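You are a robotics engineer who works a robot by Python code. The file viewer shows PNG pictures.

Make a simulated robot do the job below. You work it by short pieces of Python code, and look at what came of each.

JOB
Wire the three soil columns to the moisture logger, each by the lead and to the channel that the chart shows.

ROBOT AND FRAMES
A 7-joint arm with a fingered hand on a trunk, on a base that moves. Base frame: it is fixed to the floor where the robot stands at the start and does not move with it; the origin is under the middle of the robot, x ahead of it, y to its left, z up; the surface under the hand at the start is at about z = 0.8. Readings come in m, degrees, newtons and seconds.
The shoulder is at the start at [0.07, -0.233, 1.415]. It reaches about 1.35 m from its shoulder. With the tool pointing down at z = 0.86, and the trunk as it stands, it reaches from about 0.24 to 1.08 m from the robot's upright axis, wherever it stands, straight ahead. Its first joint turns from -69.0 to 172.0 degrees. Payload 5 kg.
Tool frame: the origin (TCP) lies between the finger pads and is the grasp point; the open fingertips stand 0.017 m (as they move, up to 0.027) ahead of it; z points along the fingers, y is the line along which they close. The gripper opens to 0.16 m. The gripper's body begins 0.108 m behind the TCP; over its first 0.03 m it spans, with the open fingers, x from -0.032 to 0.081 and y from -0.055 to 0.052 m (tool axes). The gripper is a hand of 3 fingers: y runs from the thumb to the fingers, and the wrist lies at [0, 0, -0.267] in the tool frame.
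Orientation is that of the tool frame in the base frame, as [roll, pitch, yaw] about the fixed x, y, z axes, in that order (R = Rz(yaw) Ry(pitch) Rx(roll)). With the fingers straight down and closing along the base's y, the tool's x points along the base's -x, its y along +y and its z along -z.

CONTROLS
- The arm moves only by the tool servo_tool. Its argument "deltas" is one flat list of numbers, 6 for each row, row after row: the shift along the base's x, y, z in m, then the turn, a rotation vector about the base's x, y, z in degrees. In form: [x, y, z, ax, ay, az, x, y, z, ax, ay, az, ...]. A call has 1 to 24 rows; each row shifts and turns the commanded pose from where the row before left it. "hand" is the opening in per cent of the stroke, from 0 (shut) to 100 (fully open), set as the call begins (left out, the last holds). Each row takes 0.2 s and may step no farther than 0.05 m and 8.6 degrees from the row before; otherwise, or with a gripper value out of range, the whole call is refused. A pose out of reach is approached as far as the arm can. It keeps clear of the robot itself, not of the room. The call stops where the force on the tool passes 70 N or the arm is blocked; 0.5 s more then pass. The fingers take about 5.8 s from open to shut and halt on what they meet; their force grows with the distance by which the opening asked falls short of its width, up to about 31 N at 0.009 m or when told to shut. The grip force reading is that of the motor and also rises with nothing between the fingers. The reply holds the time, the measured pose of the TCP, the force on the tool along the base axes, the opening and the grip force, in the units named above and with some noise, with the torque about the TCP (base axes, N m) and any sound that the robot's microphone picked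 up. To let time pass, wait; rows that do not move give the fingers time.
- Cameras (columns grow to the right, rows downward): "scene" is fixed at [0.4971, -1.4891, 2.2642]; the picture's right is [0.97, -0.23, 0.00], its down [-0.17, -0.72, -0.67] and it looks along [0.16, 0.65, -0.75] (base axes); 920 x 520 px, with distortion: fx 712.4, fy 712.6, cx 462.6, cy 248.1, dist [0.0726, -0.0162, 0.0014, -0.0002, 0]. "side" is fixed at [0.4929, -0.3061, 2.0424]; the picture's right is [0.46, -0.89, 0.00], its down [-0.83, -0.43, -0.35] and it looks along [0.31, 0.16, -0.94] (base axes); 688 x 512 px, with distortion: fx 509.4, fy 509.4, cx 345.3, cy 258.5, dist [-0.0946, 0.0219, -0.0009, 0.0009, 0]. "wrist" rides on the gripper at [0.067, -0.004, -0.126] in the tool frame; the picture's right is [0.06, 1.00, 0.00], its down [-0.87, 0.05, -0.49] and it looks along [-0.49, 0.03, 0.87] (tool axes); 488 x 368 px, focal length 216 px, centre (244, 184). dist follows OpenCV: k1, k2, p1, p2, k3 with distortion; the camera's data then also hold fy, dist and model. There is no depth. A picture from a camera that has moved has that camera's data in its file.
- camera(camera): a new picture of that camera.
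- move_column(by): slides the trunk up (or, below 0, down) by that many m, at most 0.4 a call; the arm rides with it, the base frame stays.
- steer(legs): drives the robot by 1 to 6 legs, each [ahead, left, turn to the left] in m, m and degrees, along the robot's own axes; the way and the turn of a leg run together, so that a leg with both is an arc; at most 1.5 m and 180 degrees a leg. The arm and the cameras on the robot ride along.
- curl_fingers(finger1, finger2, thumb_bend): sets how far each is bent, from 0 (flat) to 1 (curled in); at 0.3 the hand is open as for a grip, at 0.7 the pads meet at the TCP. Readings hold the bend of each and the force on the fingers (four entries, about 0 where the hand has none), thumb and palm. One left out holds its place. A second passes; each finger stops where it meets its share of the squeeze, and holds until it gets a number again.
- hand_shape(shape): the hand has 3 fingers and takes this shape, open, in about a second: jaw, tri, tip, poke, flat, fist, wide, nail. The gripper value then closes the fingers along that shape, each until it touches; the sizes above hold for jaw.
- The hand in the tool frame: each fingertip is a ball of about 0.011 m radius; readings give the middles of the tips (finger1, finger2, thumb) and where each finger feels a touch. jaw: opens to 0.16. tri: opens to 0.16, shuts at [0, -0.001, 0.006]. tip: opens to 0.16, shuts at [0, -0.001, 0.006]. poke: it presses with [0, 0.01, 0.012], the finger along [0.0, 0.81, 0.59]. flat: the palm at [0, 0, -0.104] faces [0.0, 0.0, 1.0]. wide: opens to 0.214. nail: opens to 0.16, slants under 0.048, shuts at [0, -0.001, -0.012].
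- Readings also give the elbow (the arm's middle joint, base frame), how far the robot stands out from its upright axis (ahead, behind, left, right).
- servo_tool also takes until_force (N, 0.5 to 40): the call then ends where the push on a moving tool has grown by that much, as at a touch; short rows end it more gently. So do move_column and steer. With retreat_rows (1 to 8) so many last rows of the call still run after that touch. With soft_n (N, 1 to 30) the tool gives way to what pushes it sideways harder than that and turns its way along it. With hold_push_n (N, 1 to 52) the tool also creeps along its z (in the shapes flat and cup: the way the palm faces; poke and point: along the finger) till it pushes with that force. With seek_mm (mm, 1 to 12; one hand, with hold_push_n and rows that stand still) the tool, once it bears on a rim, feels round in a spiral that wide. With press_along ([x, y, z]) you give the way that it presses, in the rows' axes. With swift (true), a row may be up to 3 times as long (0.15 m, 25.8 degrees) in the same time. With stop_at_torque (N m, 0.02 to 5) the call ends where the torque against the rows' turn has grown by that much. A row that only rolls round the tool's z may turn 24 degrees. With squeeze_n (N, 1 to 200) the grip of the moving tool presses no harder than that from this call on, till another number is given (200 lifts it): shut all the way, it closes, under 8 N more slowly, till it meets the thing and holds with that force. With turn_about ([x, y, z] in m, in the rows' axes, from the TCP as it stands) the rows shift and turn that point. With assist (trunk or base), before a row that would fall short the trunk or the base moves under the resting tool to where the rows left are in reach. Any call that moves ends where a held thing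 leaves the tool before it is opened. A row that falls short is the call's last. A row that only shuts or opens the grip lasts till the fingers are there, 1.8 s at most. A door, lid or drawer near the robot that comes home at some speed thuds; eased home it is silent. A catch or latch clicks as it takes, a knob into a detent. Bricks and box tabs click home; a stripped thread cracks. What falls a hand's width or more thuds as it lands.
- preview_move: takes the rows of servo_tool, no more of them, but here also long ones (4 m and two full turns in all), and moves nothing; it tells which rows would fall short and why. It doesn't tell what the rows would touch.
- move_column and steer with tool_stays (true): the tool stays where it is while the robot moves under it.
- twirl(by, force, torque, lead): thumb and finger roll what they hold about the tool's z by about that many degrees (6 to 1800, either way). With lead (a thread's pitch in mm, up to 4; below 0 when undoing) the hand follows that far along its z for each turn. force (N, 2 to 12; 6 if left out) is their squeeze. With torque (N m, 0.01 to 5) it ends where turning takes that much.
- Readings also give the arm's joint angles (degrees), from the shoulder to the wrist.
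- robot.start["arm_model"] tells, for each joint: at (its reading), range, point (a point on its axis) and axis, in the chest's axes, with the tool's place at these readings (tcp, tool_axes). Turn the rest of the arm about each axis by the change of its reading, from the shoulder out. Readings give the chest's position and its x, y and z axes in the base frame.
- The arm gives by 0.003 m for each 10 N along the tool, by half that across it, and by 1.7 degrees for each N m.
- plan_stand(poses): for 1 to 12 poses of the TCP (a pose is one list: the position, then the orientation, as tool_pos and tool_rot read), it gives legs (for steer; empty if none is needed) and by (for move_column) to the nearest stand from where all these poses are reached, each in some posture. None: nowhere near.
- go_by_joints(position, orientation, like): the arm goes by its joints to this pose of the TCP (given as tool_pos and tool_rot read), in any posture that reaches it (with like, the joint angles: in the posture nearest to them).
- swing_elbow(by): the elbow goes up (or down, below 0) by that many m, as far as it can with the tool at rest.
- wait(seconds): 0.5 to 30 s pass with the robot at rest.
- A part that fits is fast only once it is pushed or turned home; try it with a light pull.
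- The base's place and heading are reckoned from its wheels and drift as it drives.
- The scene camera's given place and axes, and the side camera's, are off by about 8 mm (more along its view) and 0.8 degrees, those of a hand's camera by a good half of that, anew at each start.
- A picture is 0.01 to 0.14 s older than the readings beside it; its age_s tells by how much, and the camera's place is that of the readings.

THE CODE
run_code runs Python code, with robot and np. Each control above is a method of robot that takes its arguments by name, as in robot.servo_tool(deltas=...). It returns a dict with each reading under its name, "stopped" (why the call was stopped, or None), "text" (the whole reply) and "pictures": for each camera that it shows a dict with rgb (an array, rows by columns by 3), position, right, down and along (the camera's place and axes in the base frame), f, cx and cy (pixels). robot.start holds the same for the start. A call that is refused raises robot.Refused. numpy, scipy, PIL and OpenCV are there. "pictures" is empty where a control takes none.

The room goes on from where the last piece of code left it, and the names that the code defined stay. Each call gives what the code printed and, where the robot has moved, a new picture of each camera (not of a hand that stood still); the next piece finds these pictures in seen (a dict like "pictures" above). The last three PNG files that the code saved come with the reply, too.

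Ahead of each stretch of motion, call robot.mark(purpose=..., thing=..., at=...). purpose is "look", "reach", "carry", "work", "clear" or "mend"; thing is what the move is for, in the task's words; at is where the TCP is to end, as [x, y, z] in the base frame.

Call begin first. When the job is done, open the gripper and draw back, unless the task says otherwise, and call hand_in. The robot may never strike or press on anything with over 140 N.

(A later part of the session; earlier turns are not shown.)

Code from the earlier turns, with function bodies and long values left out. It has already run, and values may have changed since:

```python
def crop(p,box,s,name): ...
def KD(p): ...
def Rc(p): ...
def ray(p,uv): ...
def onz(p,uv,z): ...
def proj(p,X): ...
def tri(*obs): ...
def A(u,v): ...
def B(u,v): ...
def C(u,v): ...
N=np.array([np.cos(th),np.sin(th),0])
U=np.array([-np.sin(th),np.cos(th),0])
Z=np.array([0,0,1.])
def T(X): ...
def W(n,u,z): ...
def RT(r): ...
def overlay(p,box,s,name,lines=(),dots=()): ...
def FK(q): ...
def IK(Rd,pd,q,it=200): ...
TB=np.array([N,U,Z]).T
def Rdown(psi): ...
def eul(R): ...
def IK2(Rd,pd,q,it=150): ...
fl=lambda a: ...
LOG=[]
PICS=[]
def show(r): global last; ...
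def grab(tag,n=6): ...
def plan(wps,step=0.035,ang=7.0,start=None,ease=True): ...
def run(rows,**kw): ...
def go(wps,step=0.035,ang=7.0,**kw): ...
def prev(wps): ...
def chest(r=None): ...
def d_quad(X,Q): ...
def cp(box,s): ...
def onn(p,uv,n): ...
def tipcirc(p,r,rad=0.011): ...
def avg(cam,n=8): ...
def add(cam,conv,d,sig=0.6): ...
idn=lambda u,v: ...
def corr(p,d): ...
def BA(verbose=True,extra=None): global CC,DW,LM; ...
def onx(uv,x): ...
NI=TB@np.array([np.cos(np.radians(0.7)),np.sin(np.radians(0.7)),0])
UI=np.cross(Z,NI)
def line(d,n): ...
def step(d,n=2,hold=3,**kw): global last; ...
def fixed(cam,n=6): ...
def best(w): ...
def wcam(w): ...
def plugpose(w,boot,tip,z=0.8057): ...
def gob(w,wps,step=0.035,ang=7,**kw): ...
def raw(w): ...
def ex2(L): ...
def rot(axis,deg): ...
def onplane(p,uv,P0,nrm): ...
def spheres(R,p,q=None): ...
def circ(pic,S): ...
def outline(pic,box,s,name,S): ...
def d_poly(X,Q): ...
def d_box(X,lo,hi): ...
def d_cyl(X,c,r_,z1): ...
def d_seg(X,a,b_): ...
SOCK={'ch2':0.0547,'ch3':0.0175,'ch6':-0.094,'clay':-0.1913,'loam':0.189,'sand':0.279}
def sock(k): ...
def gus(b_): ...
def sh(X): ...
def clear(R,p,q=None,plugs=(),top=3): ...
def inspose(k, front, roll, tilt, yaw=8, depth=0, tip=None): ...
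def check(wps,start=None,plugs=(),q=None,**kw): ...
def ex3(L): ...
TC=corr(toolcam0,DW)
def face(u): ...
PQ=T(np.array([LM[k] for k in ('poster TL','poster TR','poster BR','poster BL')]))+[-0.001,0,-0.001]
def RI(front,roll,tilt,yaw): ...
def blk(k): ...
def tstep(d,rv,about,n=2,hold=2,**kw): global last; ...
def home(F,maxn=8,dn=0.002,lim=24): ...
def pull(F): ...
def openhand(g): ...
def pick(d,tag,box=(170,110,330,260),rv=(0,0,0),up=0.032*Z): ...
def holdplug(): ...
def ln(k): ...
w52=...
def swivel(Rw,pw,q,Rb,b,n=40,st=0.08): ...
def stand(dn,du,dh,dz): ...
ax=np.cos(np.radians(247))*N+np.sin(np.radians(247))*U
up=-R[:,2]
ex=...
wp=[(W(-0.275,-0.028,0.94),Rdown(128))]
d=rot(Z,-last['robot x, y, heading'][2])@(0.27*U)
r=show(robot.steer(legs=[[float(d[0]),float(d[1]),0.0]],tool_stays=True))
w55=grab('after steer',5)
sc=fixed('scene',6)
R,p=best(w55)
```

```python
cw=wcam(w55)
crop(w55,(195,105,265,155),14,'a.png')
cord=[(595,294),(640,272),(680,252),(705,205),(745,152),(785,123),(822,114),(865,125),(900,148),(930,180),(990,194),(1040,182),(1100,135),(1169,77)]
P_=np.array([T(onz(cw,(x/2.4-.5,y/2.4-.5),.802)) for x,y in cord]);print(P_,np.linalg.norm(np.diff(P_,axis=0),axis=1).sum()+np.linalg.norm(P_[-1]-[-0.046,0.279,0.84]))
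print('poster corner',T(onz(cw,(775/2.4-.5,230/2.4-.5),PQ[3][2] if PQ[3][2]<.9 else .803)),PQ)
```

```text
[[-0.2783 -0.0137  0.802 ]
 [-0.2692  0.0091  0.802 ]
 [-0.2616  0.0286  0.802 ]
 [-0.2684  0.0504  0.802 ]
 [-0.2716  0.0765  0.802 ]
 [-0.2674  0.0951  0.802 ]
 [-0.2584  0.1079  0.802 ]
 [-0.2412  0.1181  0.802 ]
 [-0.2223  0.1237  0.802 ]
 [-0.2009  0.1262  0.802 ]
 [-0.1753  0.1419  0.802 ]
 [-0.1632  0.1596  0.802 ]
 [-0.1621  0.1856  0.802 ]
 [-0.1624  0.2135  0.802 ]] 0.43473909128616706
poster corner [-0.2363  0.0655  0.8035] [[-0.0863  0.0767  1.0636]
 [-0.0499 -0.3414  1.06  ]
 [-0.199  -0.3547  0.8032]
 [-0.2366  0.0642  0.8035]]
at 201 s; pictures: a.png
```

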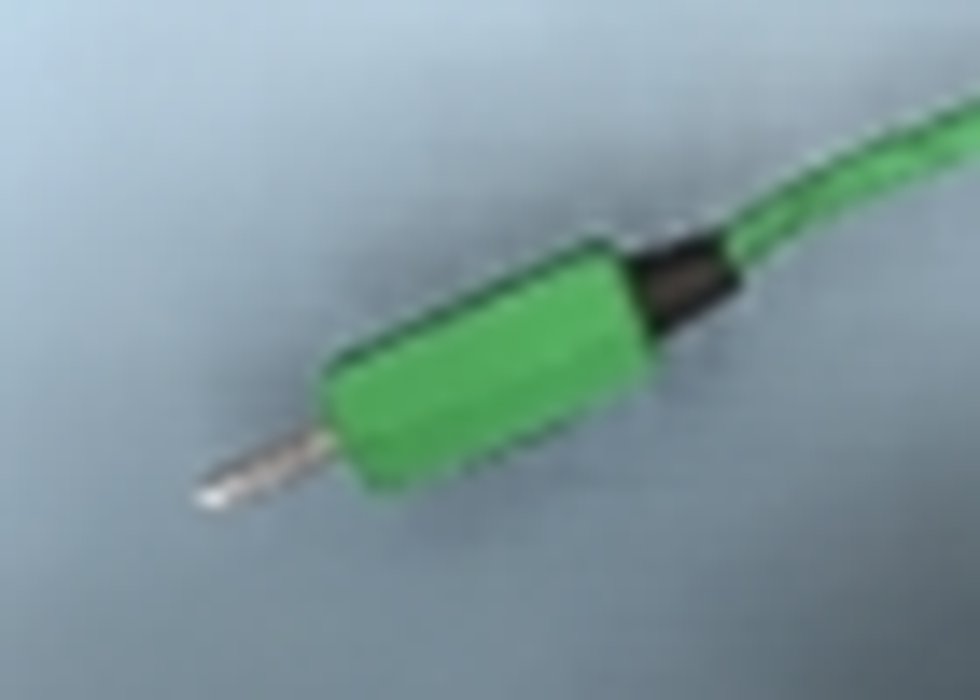

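```python
f_=lambda x,y:(195+x/14-.5,105+y/14-.5)
pts={k:onz(cw,f_(*v),.8057) for k,v in dict(boot=(737,257),rear=(636,298),front=(345,432),tip=(195,502)).items()}
for k,v in pts.items(): print(k,T(v))
ax=pts['tip']-pts['boot'];L=np.linalg.norm(ax);ax/=L;dr=np.degrees(np.arctan2(ax@U,ax@N))%360;print(L,dr)
rear=(pts['boot']+pts['tip'])/2-0.0164*ax
for g,hand in((0.009,12),(0.008,10.7)):
  HAND=openhand(g)
  for lean in(0,2,4):
    Rg=rot(ax,lean)@Rdown(dr-180)
    for off in(0,0.002):
        pg=rear+0.0012*ax-off*Rg[:,1];pg[2]=0.8005
        print(hand,lean,off,clear(Rg,pg,None,top=2))
for l in LOG:
    if l['tool_pos'][2]<0.81 and l.get('shape')=='nail': print(l['clock'],T(l['tool_pos']),l['tool_rot'],l['finger_gap'],l['contact_force'],l.get('touch'))
```

```text
boot [-0.2785 -0.014   0.8057]
rear [-0.2825 -0.0224  0.8057]
front [-0.2934 -0.0482  0.8057]
tip [-0.2992 -0.062   0.8057]
0.05225552341669217 246.61798395773167
12 0 0 [(-1.2, 'table', 'f+1'), (-0.1, 'poster', 'f+1')]
12 0 0.002 [(-1.2, 'table', 'f+1'), (1.4, 'poster', 'f+1')]
12 2 0 [(-2.0, 'table', 'thumb'), (1.2, 'poster', 'f+1')]
12 2 0.002 [(-2.0, 'table', 'thumb'), (2.7, 'poster', 'f+1')]
12 4 0 [(-2.9, 'table', 'thumb'), (2.6, 'poster', 'f+1')]
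12 4 0.002 [(-2.9, 'table', 'thumb'), (4.1, 'poster', 'f+1')]
10.7 0 0 [(-1.2, 'table', 'f+1'), (0.7, 'poster', 'f+1')]
10.7 0 0.002 [(-1.2, 'table', 'f+1'), (2.2, 'poster', 'f+1')]
10.7 2 0 [(-2.0, 'table', 'thumb'), (2.0, 'poster', 'f+1')]
10.7 2 0.002 [(-2.0, 'table', 'thumb'), (3.5, 'poster', 'f+1')]
10.7 4 0 [(-2.8, 'table', 'thumb'), (3.3, 'poster', 'f+1')]
10.7 4 0.002 [(-2.8, 'table', 'thumb'), (4.8, 'poster', 'f+1')]
35.1 [-0.3415  0.1966  0.8088] [-179.9, 0.1, -111.0] 0.0187 [0.7, -0.3, -0.4] None
37.3 [-0.3427  0.1985  0.7994] [-179.9, 0.1, -111.0] 0.0188 [0.8, 1.3, -0.3] [None, None, [-0.0002, -0.0221, -0.0007]]
39.8 [-0.3424  0.1988  0.7993] [-179.9, 0.2, -111.0] 0.0053 [0.0, -0.5, 3.3] [[0.0124, 0.0035, -0.0049], [-0.0167, 0.0089, -0.0067], [0.0008, -0.0078, -0.007]]
73.3 [-0.2803  0.1991  0.8015] [179.5, -0.1, -108.2] 0.0221 [0.3, 0.3, 0.1] None
74.5 [-0.2808  0.1982  0.7986] [179.6, 0.0, -108.2] 0.0221 [0.2, -0.2, 0.4] [None, None, [0.0008, -0.0234, -0.0012]]
76.9 [-0.2806  0.1988  0.7983] [179.5, 0.0, -108.2] 0.0044 [0.1, -0.1, 1.8] [[0.0089, 0.0027, -0.0083], [-0.0142, 0.0049, -0.0058], [-0.0012, -0.007, -0.0077]]
109.6 [ 0.0426 -0.7337  0.8029] [180.0, 2.1, -117.6] 0.0213 [0.2, -0.4, -0.6] None
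110.8 [ 0.0455 -0.7366  0.7992] [180.0, 2.1, -117.6] 0.0213 [0.2, 0.2, 0.9] [[0.0212, 0.0152, -0.0009], None, None]
113.2 [ 0.0447 -0.7369  0.7985] [-180.0, 2.1, -117.7] 0.0048 [0.4, -0.1, 2.1] [[0.0147, 0.0069, -0.0057], [-0.0117, 0.0047, -0.0078], [0.0016, -0.0059, -0.0071]]
152.1 [-0.2694 -0.1539  0.8007] [-177.2, 1.9, -111.9] 0.019 [-0.3, -0.8, 0.1] None
153.6 [-0.271  -0.1548  0.8   ] [-179.0, 2.0, -112.1] 0.0193 [-0.9, 0.9, 1.4] [[0.0188, 0.0172, -0.0008], None, [-0.0008, -0.0788, -0.0471]]
156.6 [-0.2711 -0.154   0.7985] [-179.1, 2.0, -112.1] 0.0039 [-0.9, -0.4, 2.1] [[0.0141, 0.004, -0.0066], [-0.011, 0.003, -0.0083], [0.0004, -0.0051, -0.0083]]
at 201 s; pictures: none, as the robot has not moved
```

```python
HAND=openhand(0.009)
l=[l for l in LOG if l['clock']==153.6][0];print('calib',clear(*RT(l),None,top=2))
Rg=rot(ax,2.5)@Rdown(dr-180);pg=rear+0.0012*ax-0.0025*Rg[:,1];pg[2]=0.830
wp=[(pg+0.04*Z-0.004*N,rot(ax,2.5)@Rdown(dr-180+6)),(pg,Rg)]
check(wp,start=best(w55));prev(wp)
r=gob(w55,wp,step=0.02,ang=8)
w56=grab('hover gB',5)
crop(w56,(170,90,330,250),6,'a.png')
sc=fixed('scene',5);crop(sc,(395,130,475,220),10,'b.png')
```

```text
calib [(-3.5, 'poster', 'thumb'), (-2.6, 'table', 'f+1')]
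{'poster': (18.3, 'f+1', [-0.285, -0.023, 0.83]), 'gusL': (25.3, 'f+1', [-0.285, -0.023, 0.83]), 'table': (27.3, 'thumb', [-0.285, -0.023, 0.83])} [  94.   95. -141.  126.  -48.  -28.  157.]
every row is in reach
fingertips at the last pose, as now bent (base frame): [[0.772, 0.026, 0.843], [0.752, 0.004, 0.843], [0.732, 0.045, 0.842]]
t 204.3 T [-0.2866 -0.0235  0.8294] rot [177.5, -0.1, 45.0] F(n,u,z) [ 1.  -0.4  0.6] gap 0.0187 grip 0.0 stop None
   q [75.9, 94.0, -124.4, 127.1, -46.4, -28.6, 158.2] ff [0.0, 0.1, 0.0, 0.1, 0.0, 0.0] {"joints allow a turn about the tool's z of": [10.0, -330.0]}
at 204 s; pictures: scene, wrist, side, a.png, b.png
```

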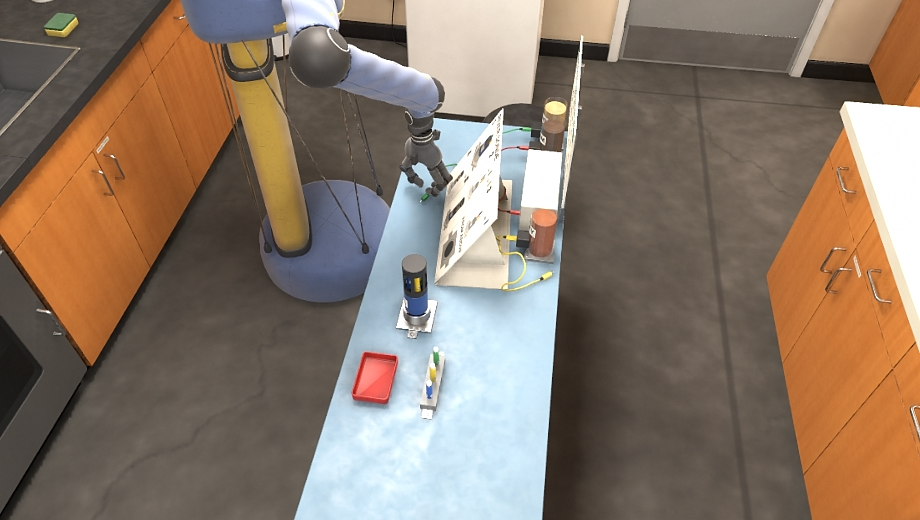

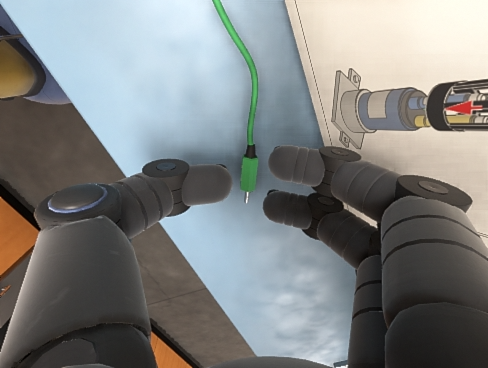

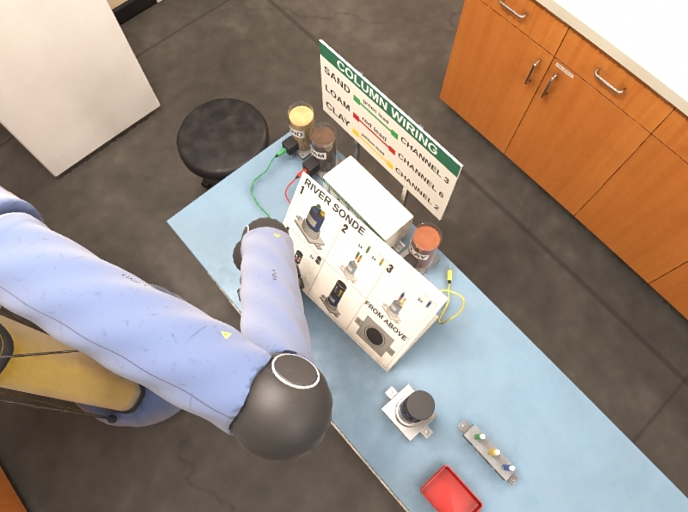

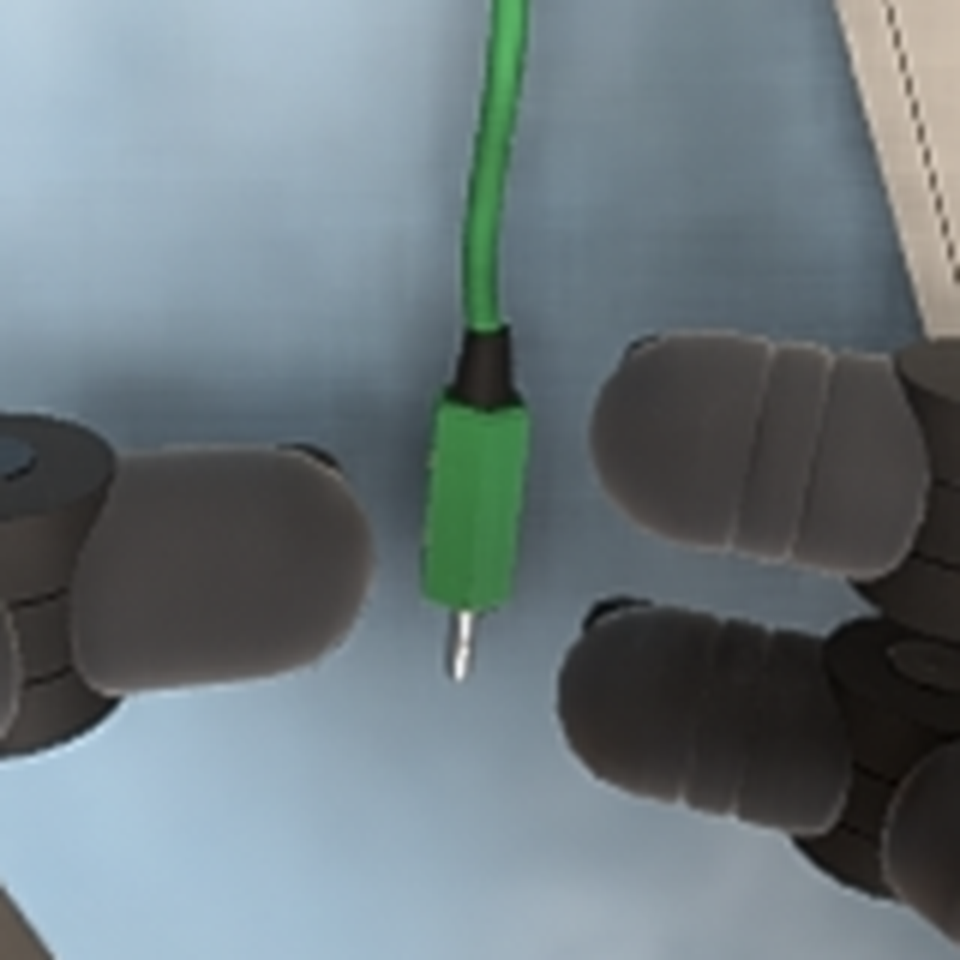

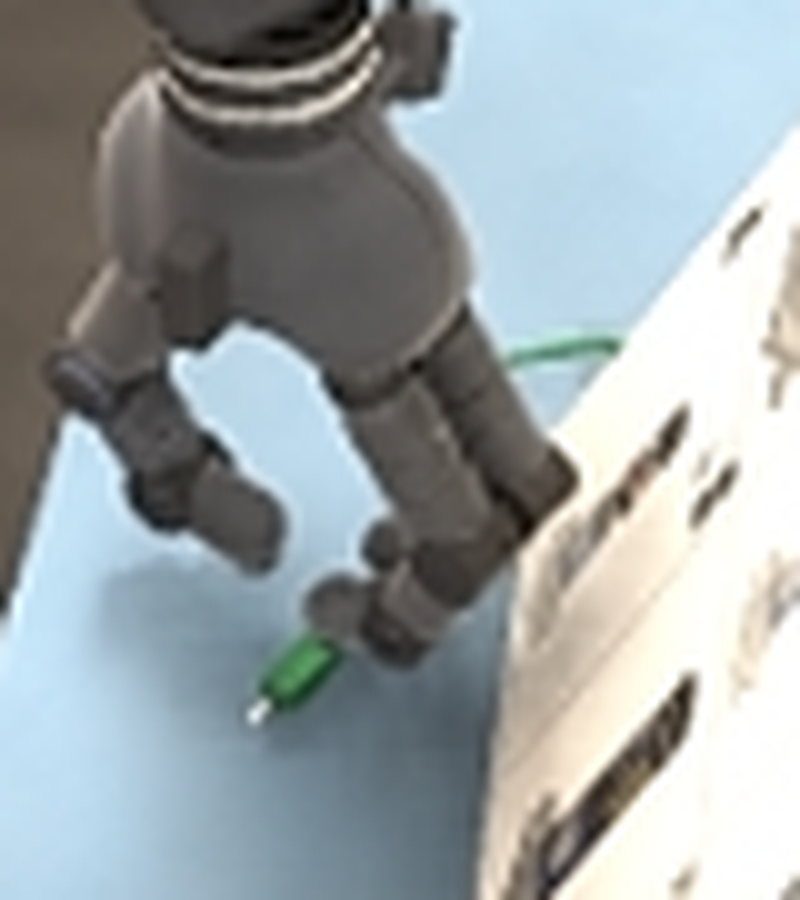

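```python
cw=wcam(w56);f_=lambda x,y:(170+x/6-.5,90+y/6-.5)
pts={k:onz(cw,f_(*v),.8057) for k,v in dict(boot=(486,328),rear=(483,402),front=(466,596),tip=(458,683)).items()}
for k,v in pts.items(): print(k,T(v))
ax=pts['tip']-pts['boot'];L=np.linalg.norm(ax);ax/=L;dr=np.degrees(np.arctan2(ax@U,ax@N))%360;print(L,dr)
rear=pts['boot']+0.009*ax
print('poster edge',[T(onz(cw,f_(*v),.8035)) for v in[(832,0),(925,335)]], 'model n',[np.interp(T(onz(cw,f_(*v),.8035))[1],[-.3547,.0642],[-.199,-.2366]) for v in[(832,0),(925,335)]])
Rg=rot(ax,1.2)@Rdown(dr-180);pg=rear+0.0012*ax-0.002*Rg[:,1];pg[2]=0.8035
print(T(pg),clear(Rg,pg-0.004*Z,None,top=2))
r=gob(w56,[(pg,Rg)],step=0.01,ang=3,until_force=3)
w57=grab('low gB',5)
crop(w57,(170,110,330,260),6,'a.png')
```

```text
boot [-0.2785 -0.0131  0.8057]
rear [-0.2819 -0.022   0.8057]
front [-0.293  -0.0476  0.8057]
tip [-0.2986 -0.0605  0.8057]
0.05144616353516946 247.06099955723846
poster edge [array([-0.2314,  0.0082,  0.8035]), array([-0.2278, -0.0337,  0.8035])] model n [np.float64(-0.23157023059280962), np.float64(-0.22780916772296003)]
[-0.2844 -0.0217  0.8035] [(-2.7, 'table', 'thumb'), (1.3, 'poster', 'f+1')]
t 205.8 T [-0.2858 -0.022   0.8042] rot [178.6, 0.6, 45.4] F(n,u,z) [-0.2  0.2 -0.3] gap 0.0187 grip 0.1 stop None
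   q [74.0, 91.0, -125.5, 124.4, -43.8, -27.8, 158.0] ff [0.1, 0.0, 0.0, 0.0, 0.0, 0.1] {"joints allow a turn about the tool's z of": [10.0, -320.0]}
at 206 s; pictures: scene, wrist, side, a.png
```

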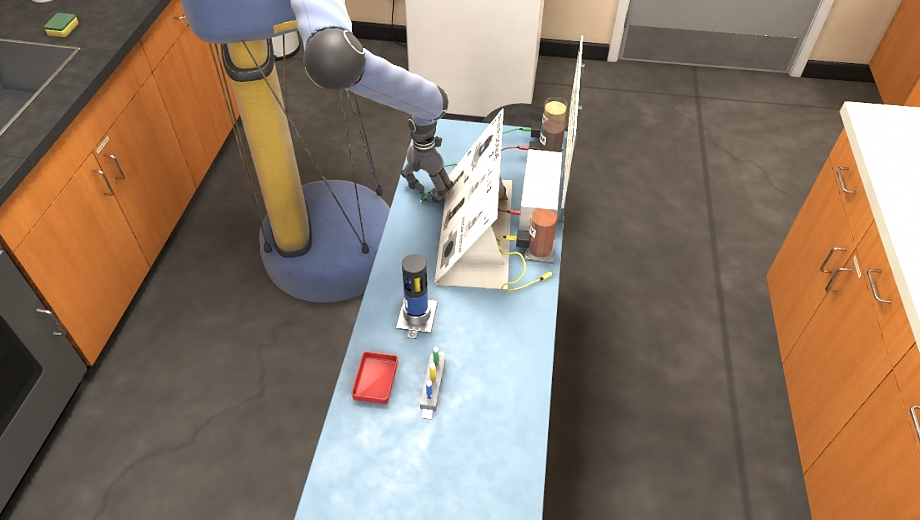

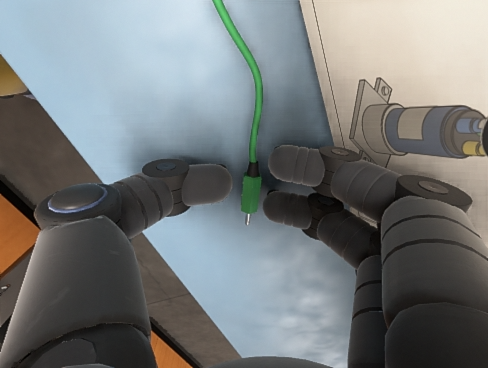

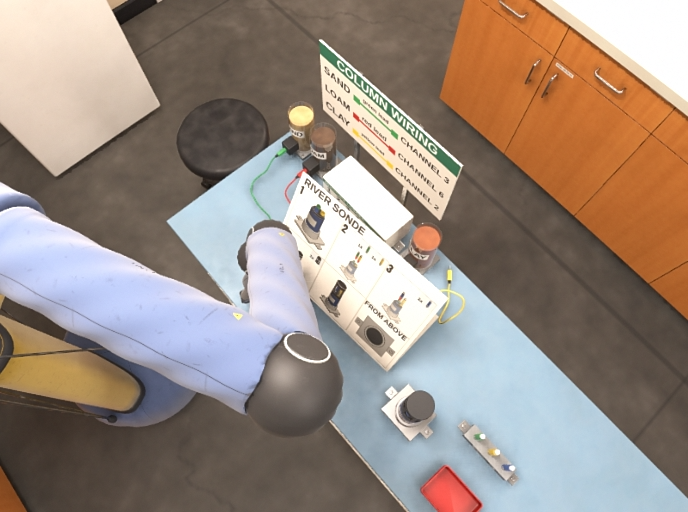

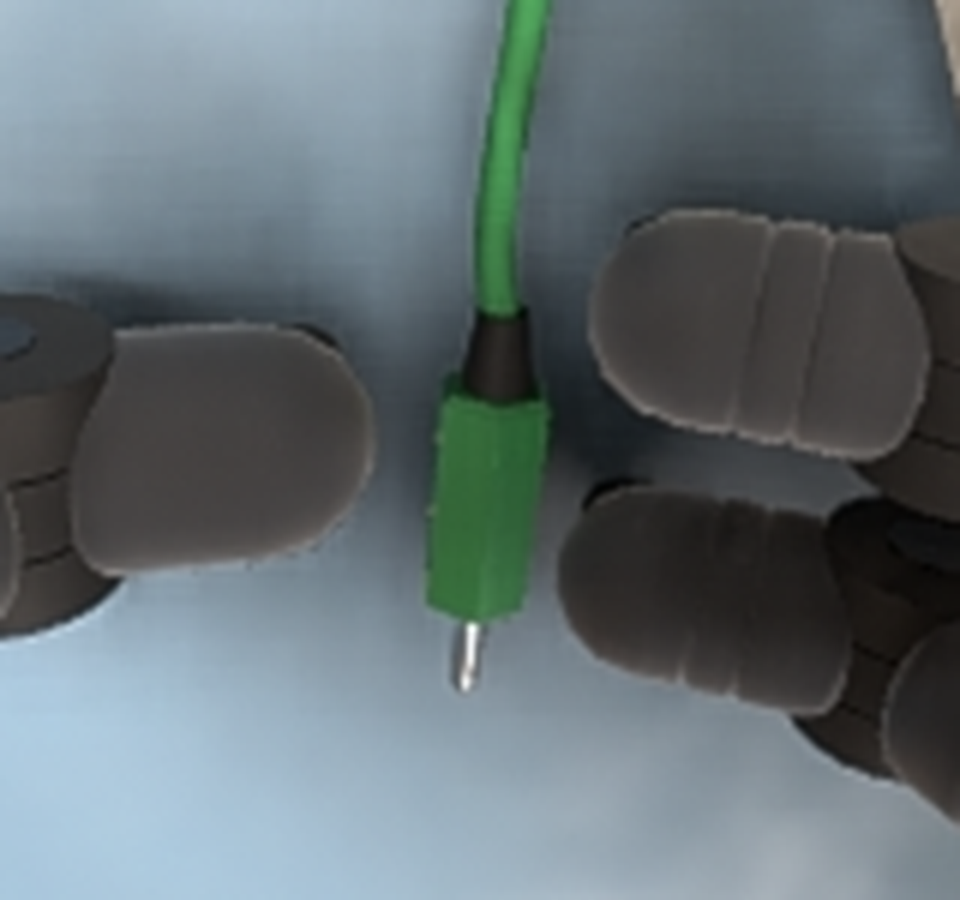

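```python
cw=wcam(w57);f_=lambda x,y:(170+x/6-.5,110+y/6-.5);R,p=best(w57)
pts={k:onz(cw,f_(*v),.8057) for k,v in dict(boot=(501,312),rear=(497,388),front=(474,605),tip=(464,693)).items()}
for k,v in pts.items(): print(k,T(v),R.T@(v-p))
rear=(pts['boot']+0.009*ax+pts['rear']+pts['front']-0.0285*ax)/3
d=rear+0.0012*ax-0.0016*R[:,1]-p;d[2]=-0.001;print(TB.T@d,T(p))
wa,wb=pick(d,'gB',up=0.032*Z-0.002*N)
```

```text
boot [-0.279  -0.0128  0.8057] [ 0.0105  0.0017 -0.0017]
rear [-0.2821 -0.0211  0.8057] [ 0.0017  0.0021 -0.0016]
front [-0.2935 -0.0475  0.8057] [-0.027   0.0019 -0.0014]
tip [-0.2989 -0.0598  0.8057] [-0.0404  0.0017 -0.0012]
[ 0.0004  0.0003 -0.001 ] [-0.2847 -0.0219  0.804 ]
t 207.5 T [-0.2853 -0.0216  0.7989] rot [178.6, 0.6, 45.4] F(n,u,z) [1.1 0.1 0.1] gap 0.0189 grip 0.0 stop stopped in row 5: the force on the tool changed by as much as was asked; the commanded pose now lies on the row's line, as far along as the tool got
   q [73.5, 90.4, -125.6, 124.0, -43.1, -27.9, 158.0] ff [0.0, 0.0, 0.0, 0.1, 0.1, 0.1] {"joints allow a turn about the tool's z of": [10.0, -320.0], 'stopped in row 5': "the force on the tool changed by as much as was asked; the commanded pose now lies on the row's line, as far along as the tool got"}
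None
t 209.9 T [-0.285  -0.0211  0.7986] rot [178.6, 0.6, 45.5] F(n,u,z) [0.3 1.3 3.8] gap 0.0044 grip 4.4 stop None
   q [73.3, 90.3, -125.6, 123.8, -42.9, -27.8, 157.9] ff [1.1, 3.1, 0.0, 0.0, 6.1, 0.1] {'mean force': [-0.52, -0.03, 2.3], 'touch': [[0.0096, 0.0033, -0.0081], [-0.0151, 0.0061, -0.006], [-0.0004, -0.0085, -0.0064]], "joints allow a turn about the tool's z of": [10.0, -330.0]}
[[0.0154, 0.009, -0.0115], [-0.015, 0.0124, -0.0124], [0.0003, -0.0161, -0.0138]]
t 211.1 T [-0.2856 -0.0234  0.8278] rot [178.6, 0.5, 45.4] F(n,u,z) [ 0.4 -0.4  0.4] gap 0.0031 grip 5.1 stop None
   q [74.4, 93.3, -122.6, 126.5, -47.5, -27.3, 158.8] ff [1.4, 1.2, 0.1, 0.0, 2.7, 0.0] {'touch': [[0.0094, 0.001, -0.0037], [-0.0139, 0.0034, -0.0072], [-0.0033, -0.0057, -0.0077]], "joints allow a turn about the tool's z of": [10.0, -330.0]}
[[0.0154, 0.009, -0.0115], [-0.0152, 0.0112, -0.0121], [0.0001, -0.0155, -0.0145]]
at 211 s; pictures: scene, wrist, side, a.png, b.png
```

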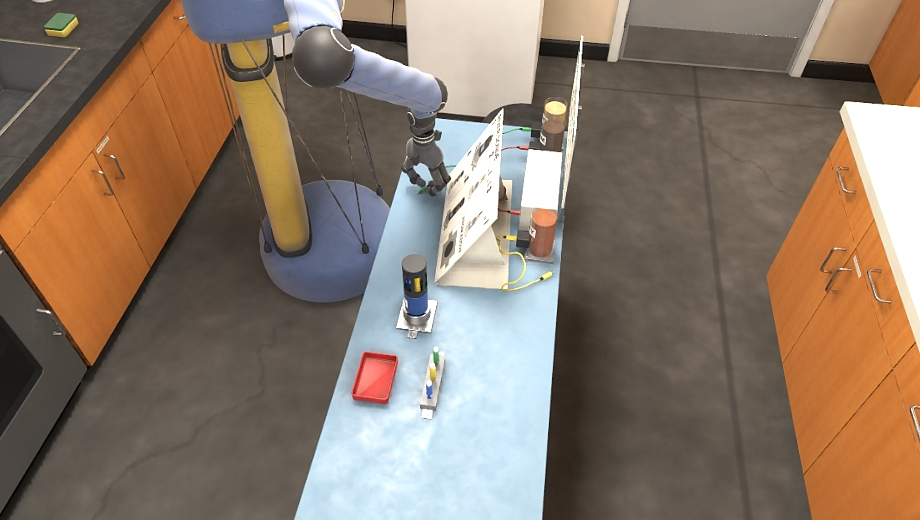

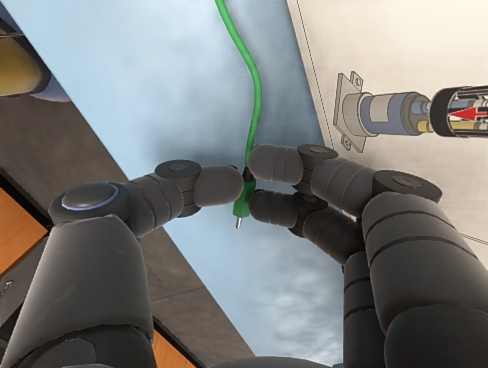

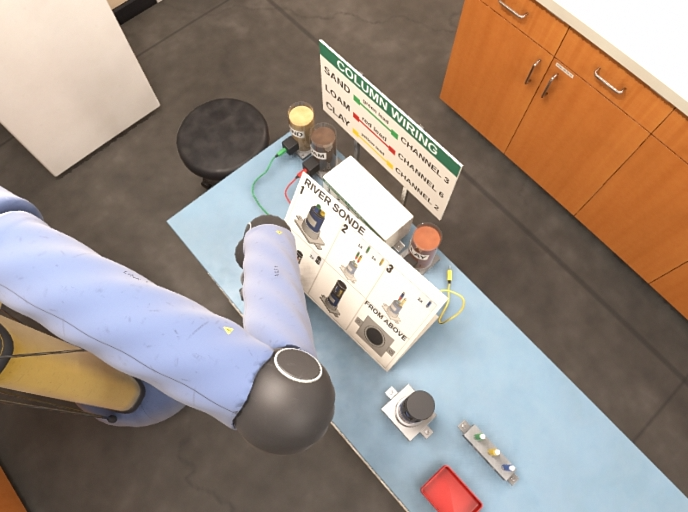

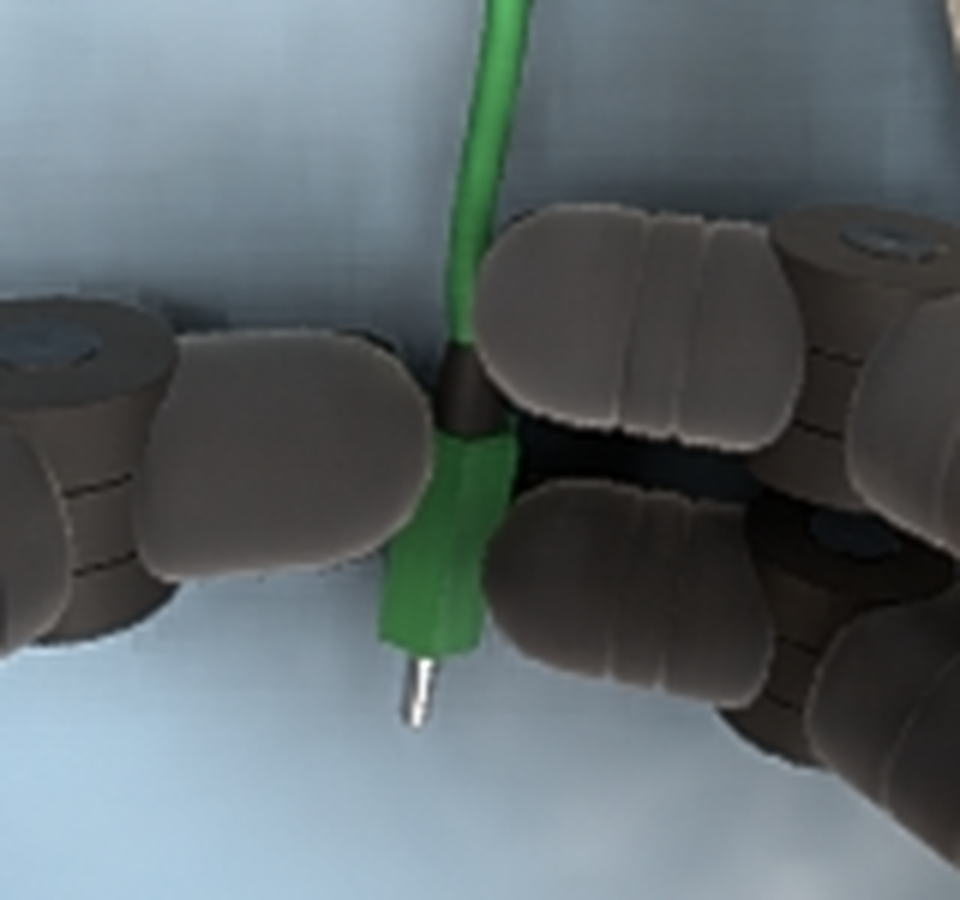

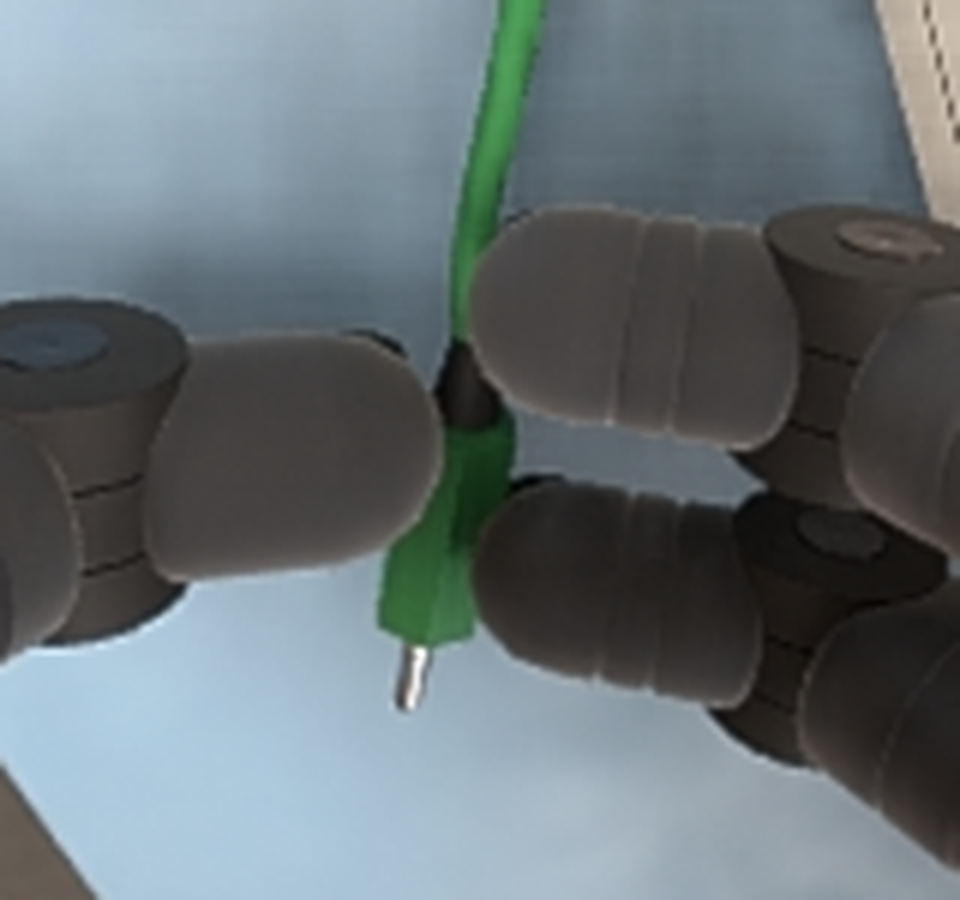

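```python
w58=wb
for nm,pp in dict(grip=[(463,343),(469,425),(431,640),(414,727)],lift=[(465,339),(468,416),(425,630),(403,713)]).items():
    print(nm,[onz(TC,f_(*v),-.007 if nm=='grip' else -.0045).round(4).tolist() for v in pp])
R,p=best(w58)
sc=fixed('scene',8)
dots=[]
for z,c in((-0.007,(255,0,0)),(-0.0035,(255,0,255)),(0.0,(0,0,255))):
    dots+=[(p+R@onz(TC,f_(403,713),z),c),(p+R@onz(TC,f_(425,630),z),c)]
overlay(sc,(405,172,445,206),24,'a.png',dots=dots+[(p+R@np.array(t),(255,255,0)) for t in last['fingertips']])
for w in PICS:
    if str(w.get('tag','')).startswith(('lift','grip')): print(w['tag'])
```

```text
grip [[0.0092, -0.0022, -0.007], [-0.0, -0.0009, -0.007], [-0.0281, -0.0031, -0.007], [-0.0411, -0.0043, -0.007]]
lift [[0.0085, -0.0019, -0.0045], [-0.0003, -0.0009, -0.0045], [-0.0286, -0.0037, -0.0045], [-0.0412, -0.0056, -0.0045]]
grip gA
lift gA
lift gA
grip rA
lift rA
grip yB
lift yB
grip rB
lift rB
grip gB
lift gB
at 211 s; pictures: a.png
```

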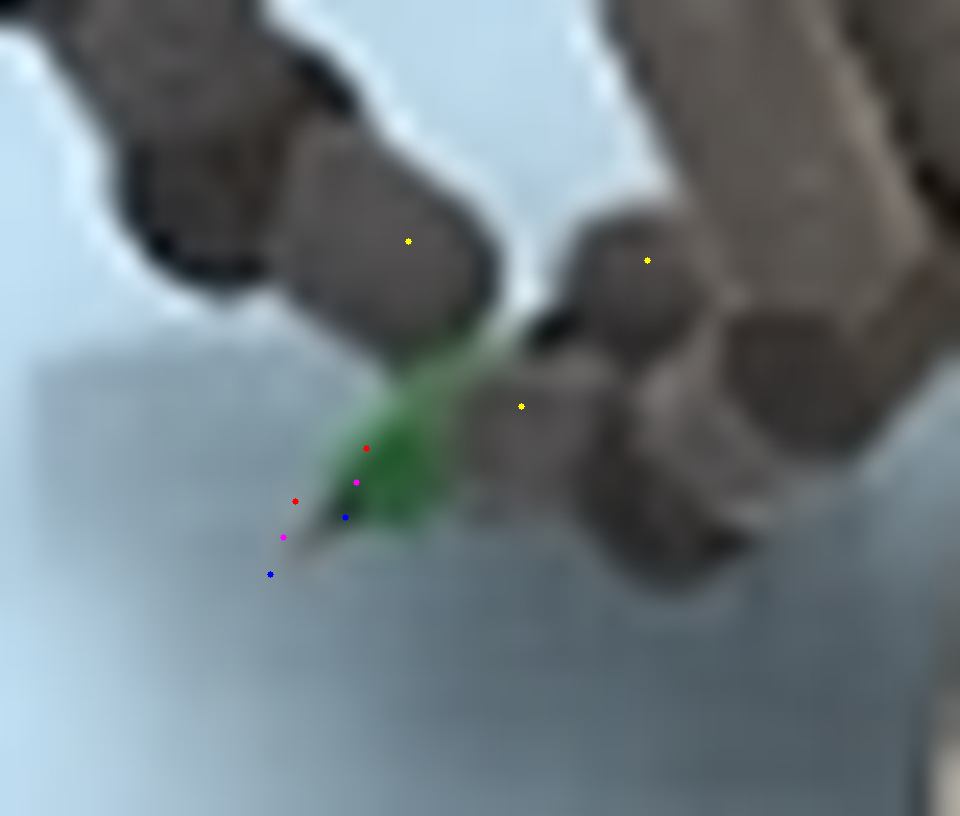

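```python
tipT=onz(TC,f_(403,713),-.004);bootT=np.array([0.0085,0,-0.004]);yawp=6.5;HAND=holdplug();print(tipT)
R3,p3=inspose('ch3',0,31,4,yawp,-.004,tipT);print(T(p3))
wp=[(W(-0.281,0.025,0.885),Rdown(84)),(W(-0.245,0.118,0.93),Rdown(128)),(W(-0.16,0.158,0.935),rot(NI,-10)@Rdown(170)),(W(-0.075,0.122,0.912),RI(0,27,2,yawp)),(W(-0.055,0.06,0.882),RI(0,31,4,yawp)),(p3+0.014*Z+0.008*UI-0.001*NI,R3)]
check(wp[:4],start=best(w58),plugs=['loam','sand','ch6'])
check(wp,start=best(w58),plugs=['loam','sand','ch6'])
prev(wp+[(p3,R3),(p3+0.02*NI,RI(0,31,0,yawp))])
print(len(plan(wp,0.025,7)[0]))
```

```text
[-0.0417 -0.0056 -0.004 ]
[-0.0519  0.0144  0.8406]
{'poster': (12.9, 'thumb', [-0.116, 0.145, 0.926]), 'table': (23.7, 'plug', [-0.285, -0.023, 0.828]), 'gusL': (29.9, 'f+1', [-0.285, -0.023, 0.828]), 'logger': (32.2, 'pin', [-0.075, 0.122, 0.912])} [  86.   55. -118.  108.  -89.  -16.   73.]
{'poster': (1.2, 'cam', [-0.053, 0.022, 0.855]), 'table': (23.7, 'plug', [-0.285, -0.023, 0.828]), 'gusL': (12.2, 'thumb', [-0.053, 0.022, 0.855]), 'logger': (5.0, 'pin', [-0.053, 0.025, 0.857])} [  83.   58. -121.   99.  -84.  -19.   62.]
every row is in reach
fingertips at the last pose, as now bent (base frame): [[0.987, -0.009, 0.849], [1.016, -0.015, 0.846], [0.997, -0.032, 0.862]]
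26
at 211 s; pictures: scene, wrist, side
```

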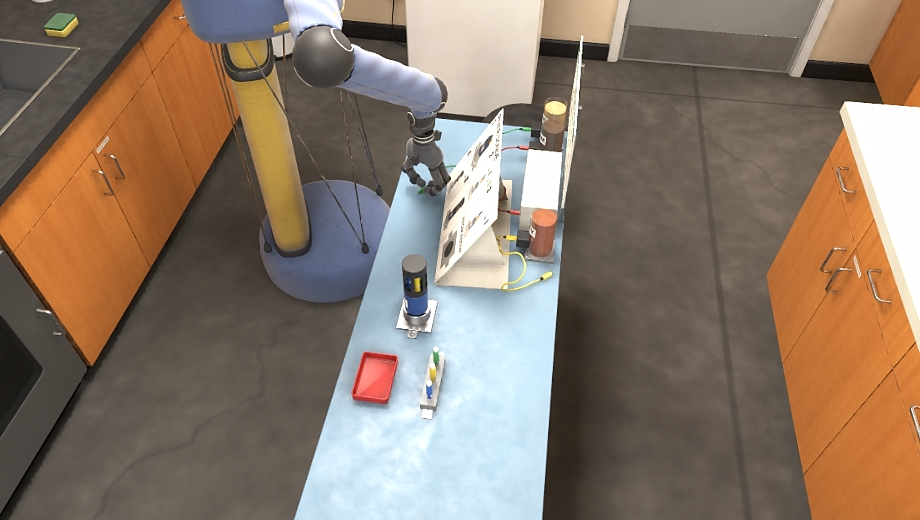

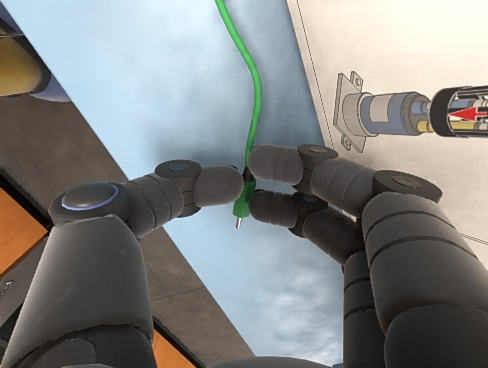

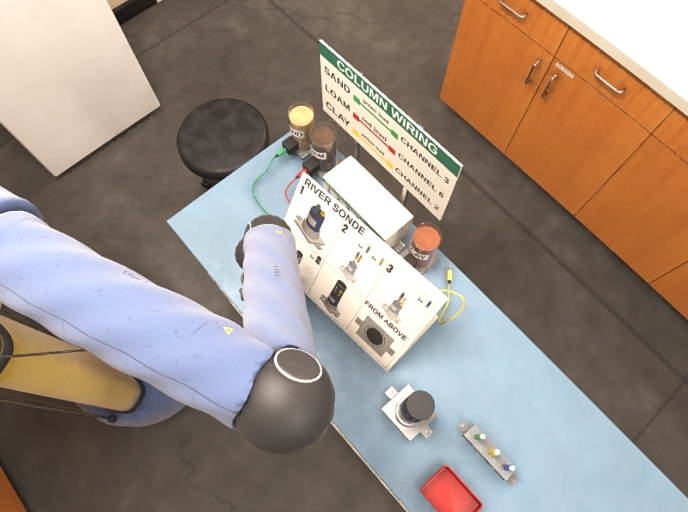

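```python
R3,p3=inspose('ch3',0,33,4,yawp,-.0035,tipT)
wp=[(W(-0.281,0.025,0.882),Rdown(84)),(W(-0.245,0.122,0.92),Rdown(128)),(W(-0.16,0.163,0.92),rot(NI,-12)@Rdown(170)),(W(-0.08,0.122,0.89),RI(0,28,2,yawp)),(W(-0.060,0.07,0.858),R3),(p3+0.004*Z+0.028*UI-0.004*NI,R3)]
check(wp,start=best(w58),plugs=['loam','sand','ch6'])
check([(p3,R3)],start=wp[-1][::-1],q=[83,58,-125,99,-82,-19,62])
prev(wp+[(p3,R3),(p3+0.02*NI,RI(0,33,0,yawp))])
print(len(plan(wp,0.028,7.5)[0]))
```

```text
{'poster': (19.6, 'thumb', [-0.124, 0.153, 0.912]), 'table': (23.7, 'plug', [-0.285, -0.023, 0.828]), 'gusL': (19.0, 'thumb', [-0.056, 0.042, 0.845]), 'logger': (7.5, 'pin', [-0.056, 0.042, 0.845]), 'plug loam': (29.5, 'f-1', [-0.062, 0.08, 0.864]), 'blocks': (38.7, 'f-1', [-0.06, 0.072, 0.859])} [  82.   54. -122.   98.  -85.  -19.   65.]
{'logger': (3.5, 'pin', [-0.051, 0.014, 0.841]), 'gusL': (7.1, 'thumb', [-0.051, 0.014, 0.841]), 'poster': (9.1, 'cam', [-0.051, 0.014, 0.841]), 'table': (20.9, 'f-1', [-0.051, 0.014, 0.841])} [  83.   56. -125.   97.  -83.  -19.   62.]
every row is in reach
fingertips at the last pose, as now bent (base frame): [[0.987, -0.009, 0.848], [1.016, -0.015, 0.845], [0.997, -0.032, 0.862]]
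24
at 211 s; pictures: scene, wrist, side
```

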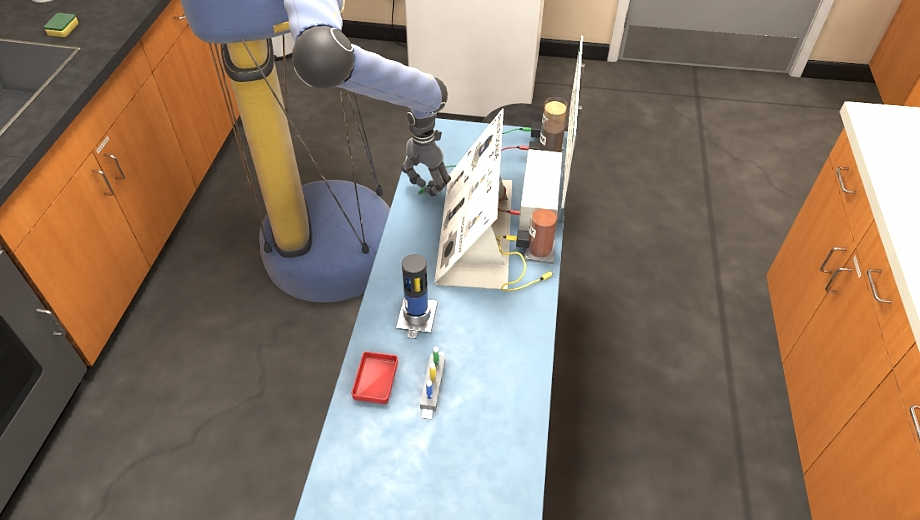

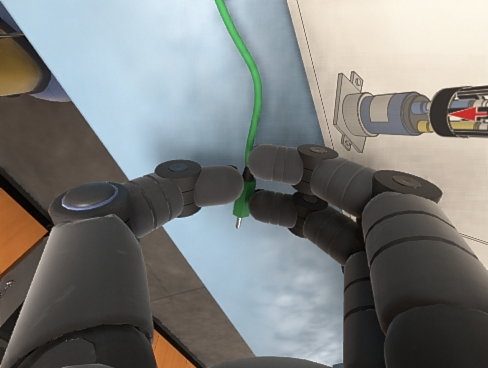

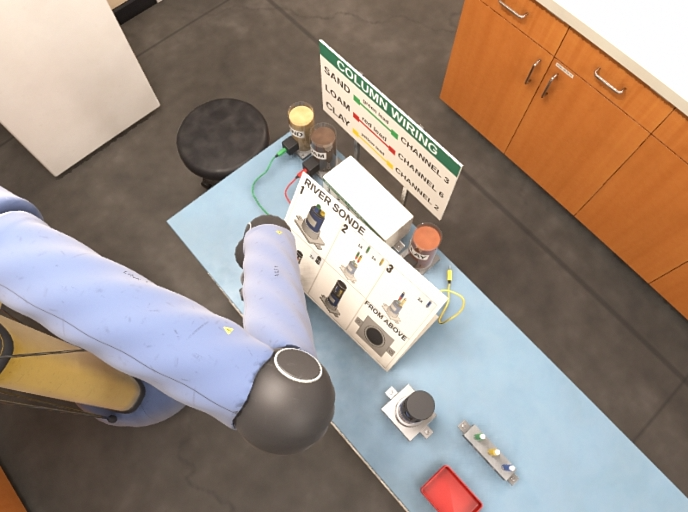

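```python
robot.mark(purpose='carry',thing='green lead plug to channel 3',at=fl(p3))
wq=wp[:4]+[(W(-0.066,0.085,0.867),RI(0,32,3.5,yawp))]
r=gob(w58,wq,step=0.027,ang=7.5,squeeze_n=7)
w59=grab('before ch3',6)
SOCK['ch1']=.0904;SOCK['ch4']=-.0207;SOCK['ch5']=-.0576
cw=wcam(w59)
overlay(cw,(0,0,488,368),2.4,'a.png',dots=[(sock(k),(0,255,255)) for k in SOCK])
overlay(cw,(130,150,330,310),6,'b.png',dots=[(sock(k),(0,255,255)) for k in SOCK])
```

```text
t 215.9 T [-0.0671  0.0868  0.8714] rot [-148.4, -7.2, 164.2] F(n,u,z) [-0.4  0.6  0.5] gap 0.0009 grip 6.7 stop None
   q [92.1, 49.0, -133.6, 104.3, -81.3, -12.3, 72.7] ff [3.4, 3.1, 0.1, 0.0, 6.0, 0.1] {'touch': [[0.0085, 0.0012, -0.0041], [-0.0127, 0.003, -0.0064], [-0.0033, -0.0057, -0.0058]], "joints allow a turn about the tool's z of": [100.0, -240.0]}
at 216 s; pictures: scene, wrist, side, a.png, b.png
```

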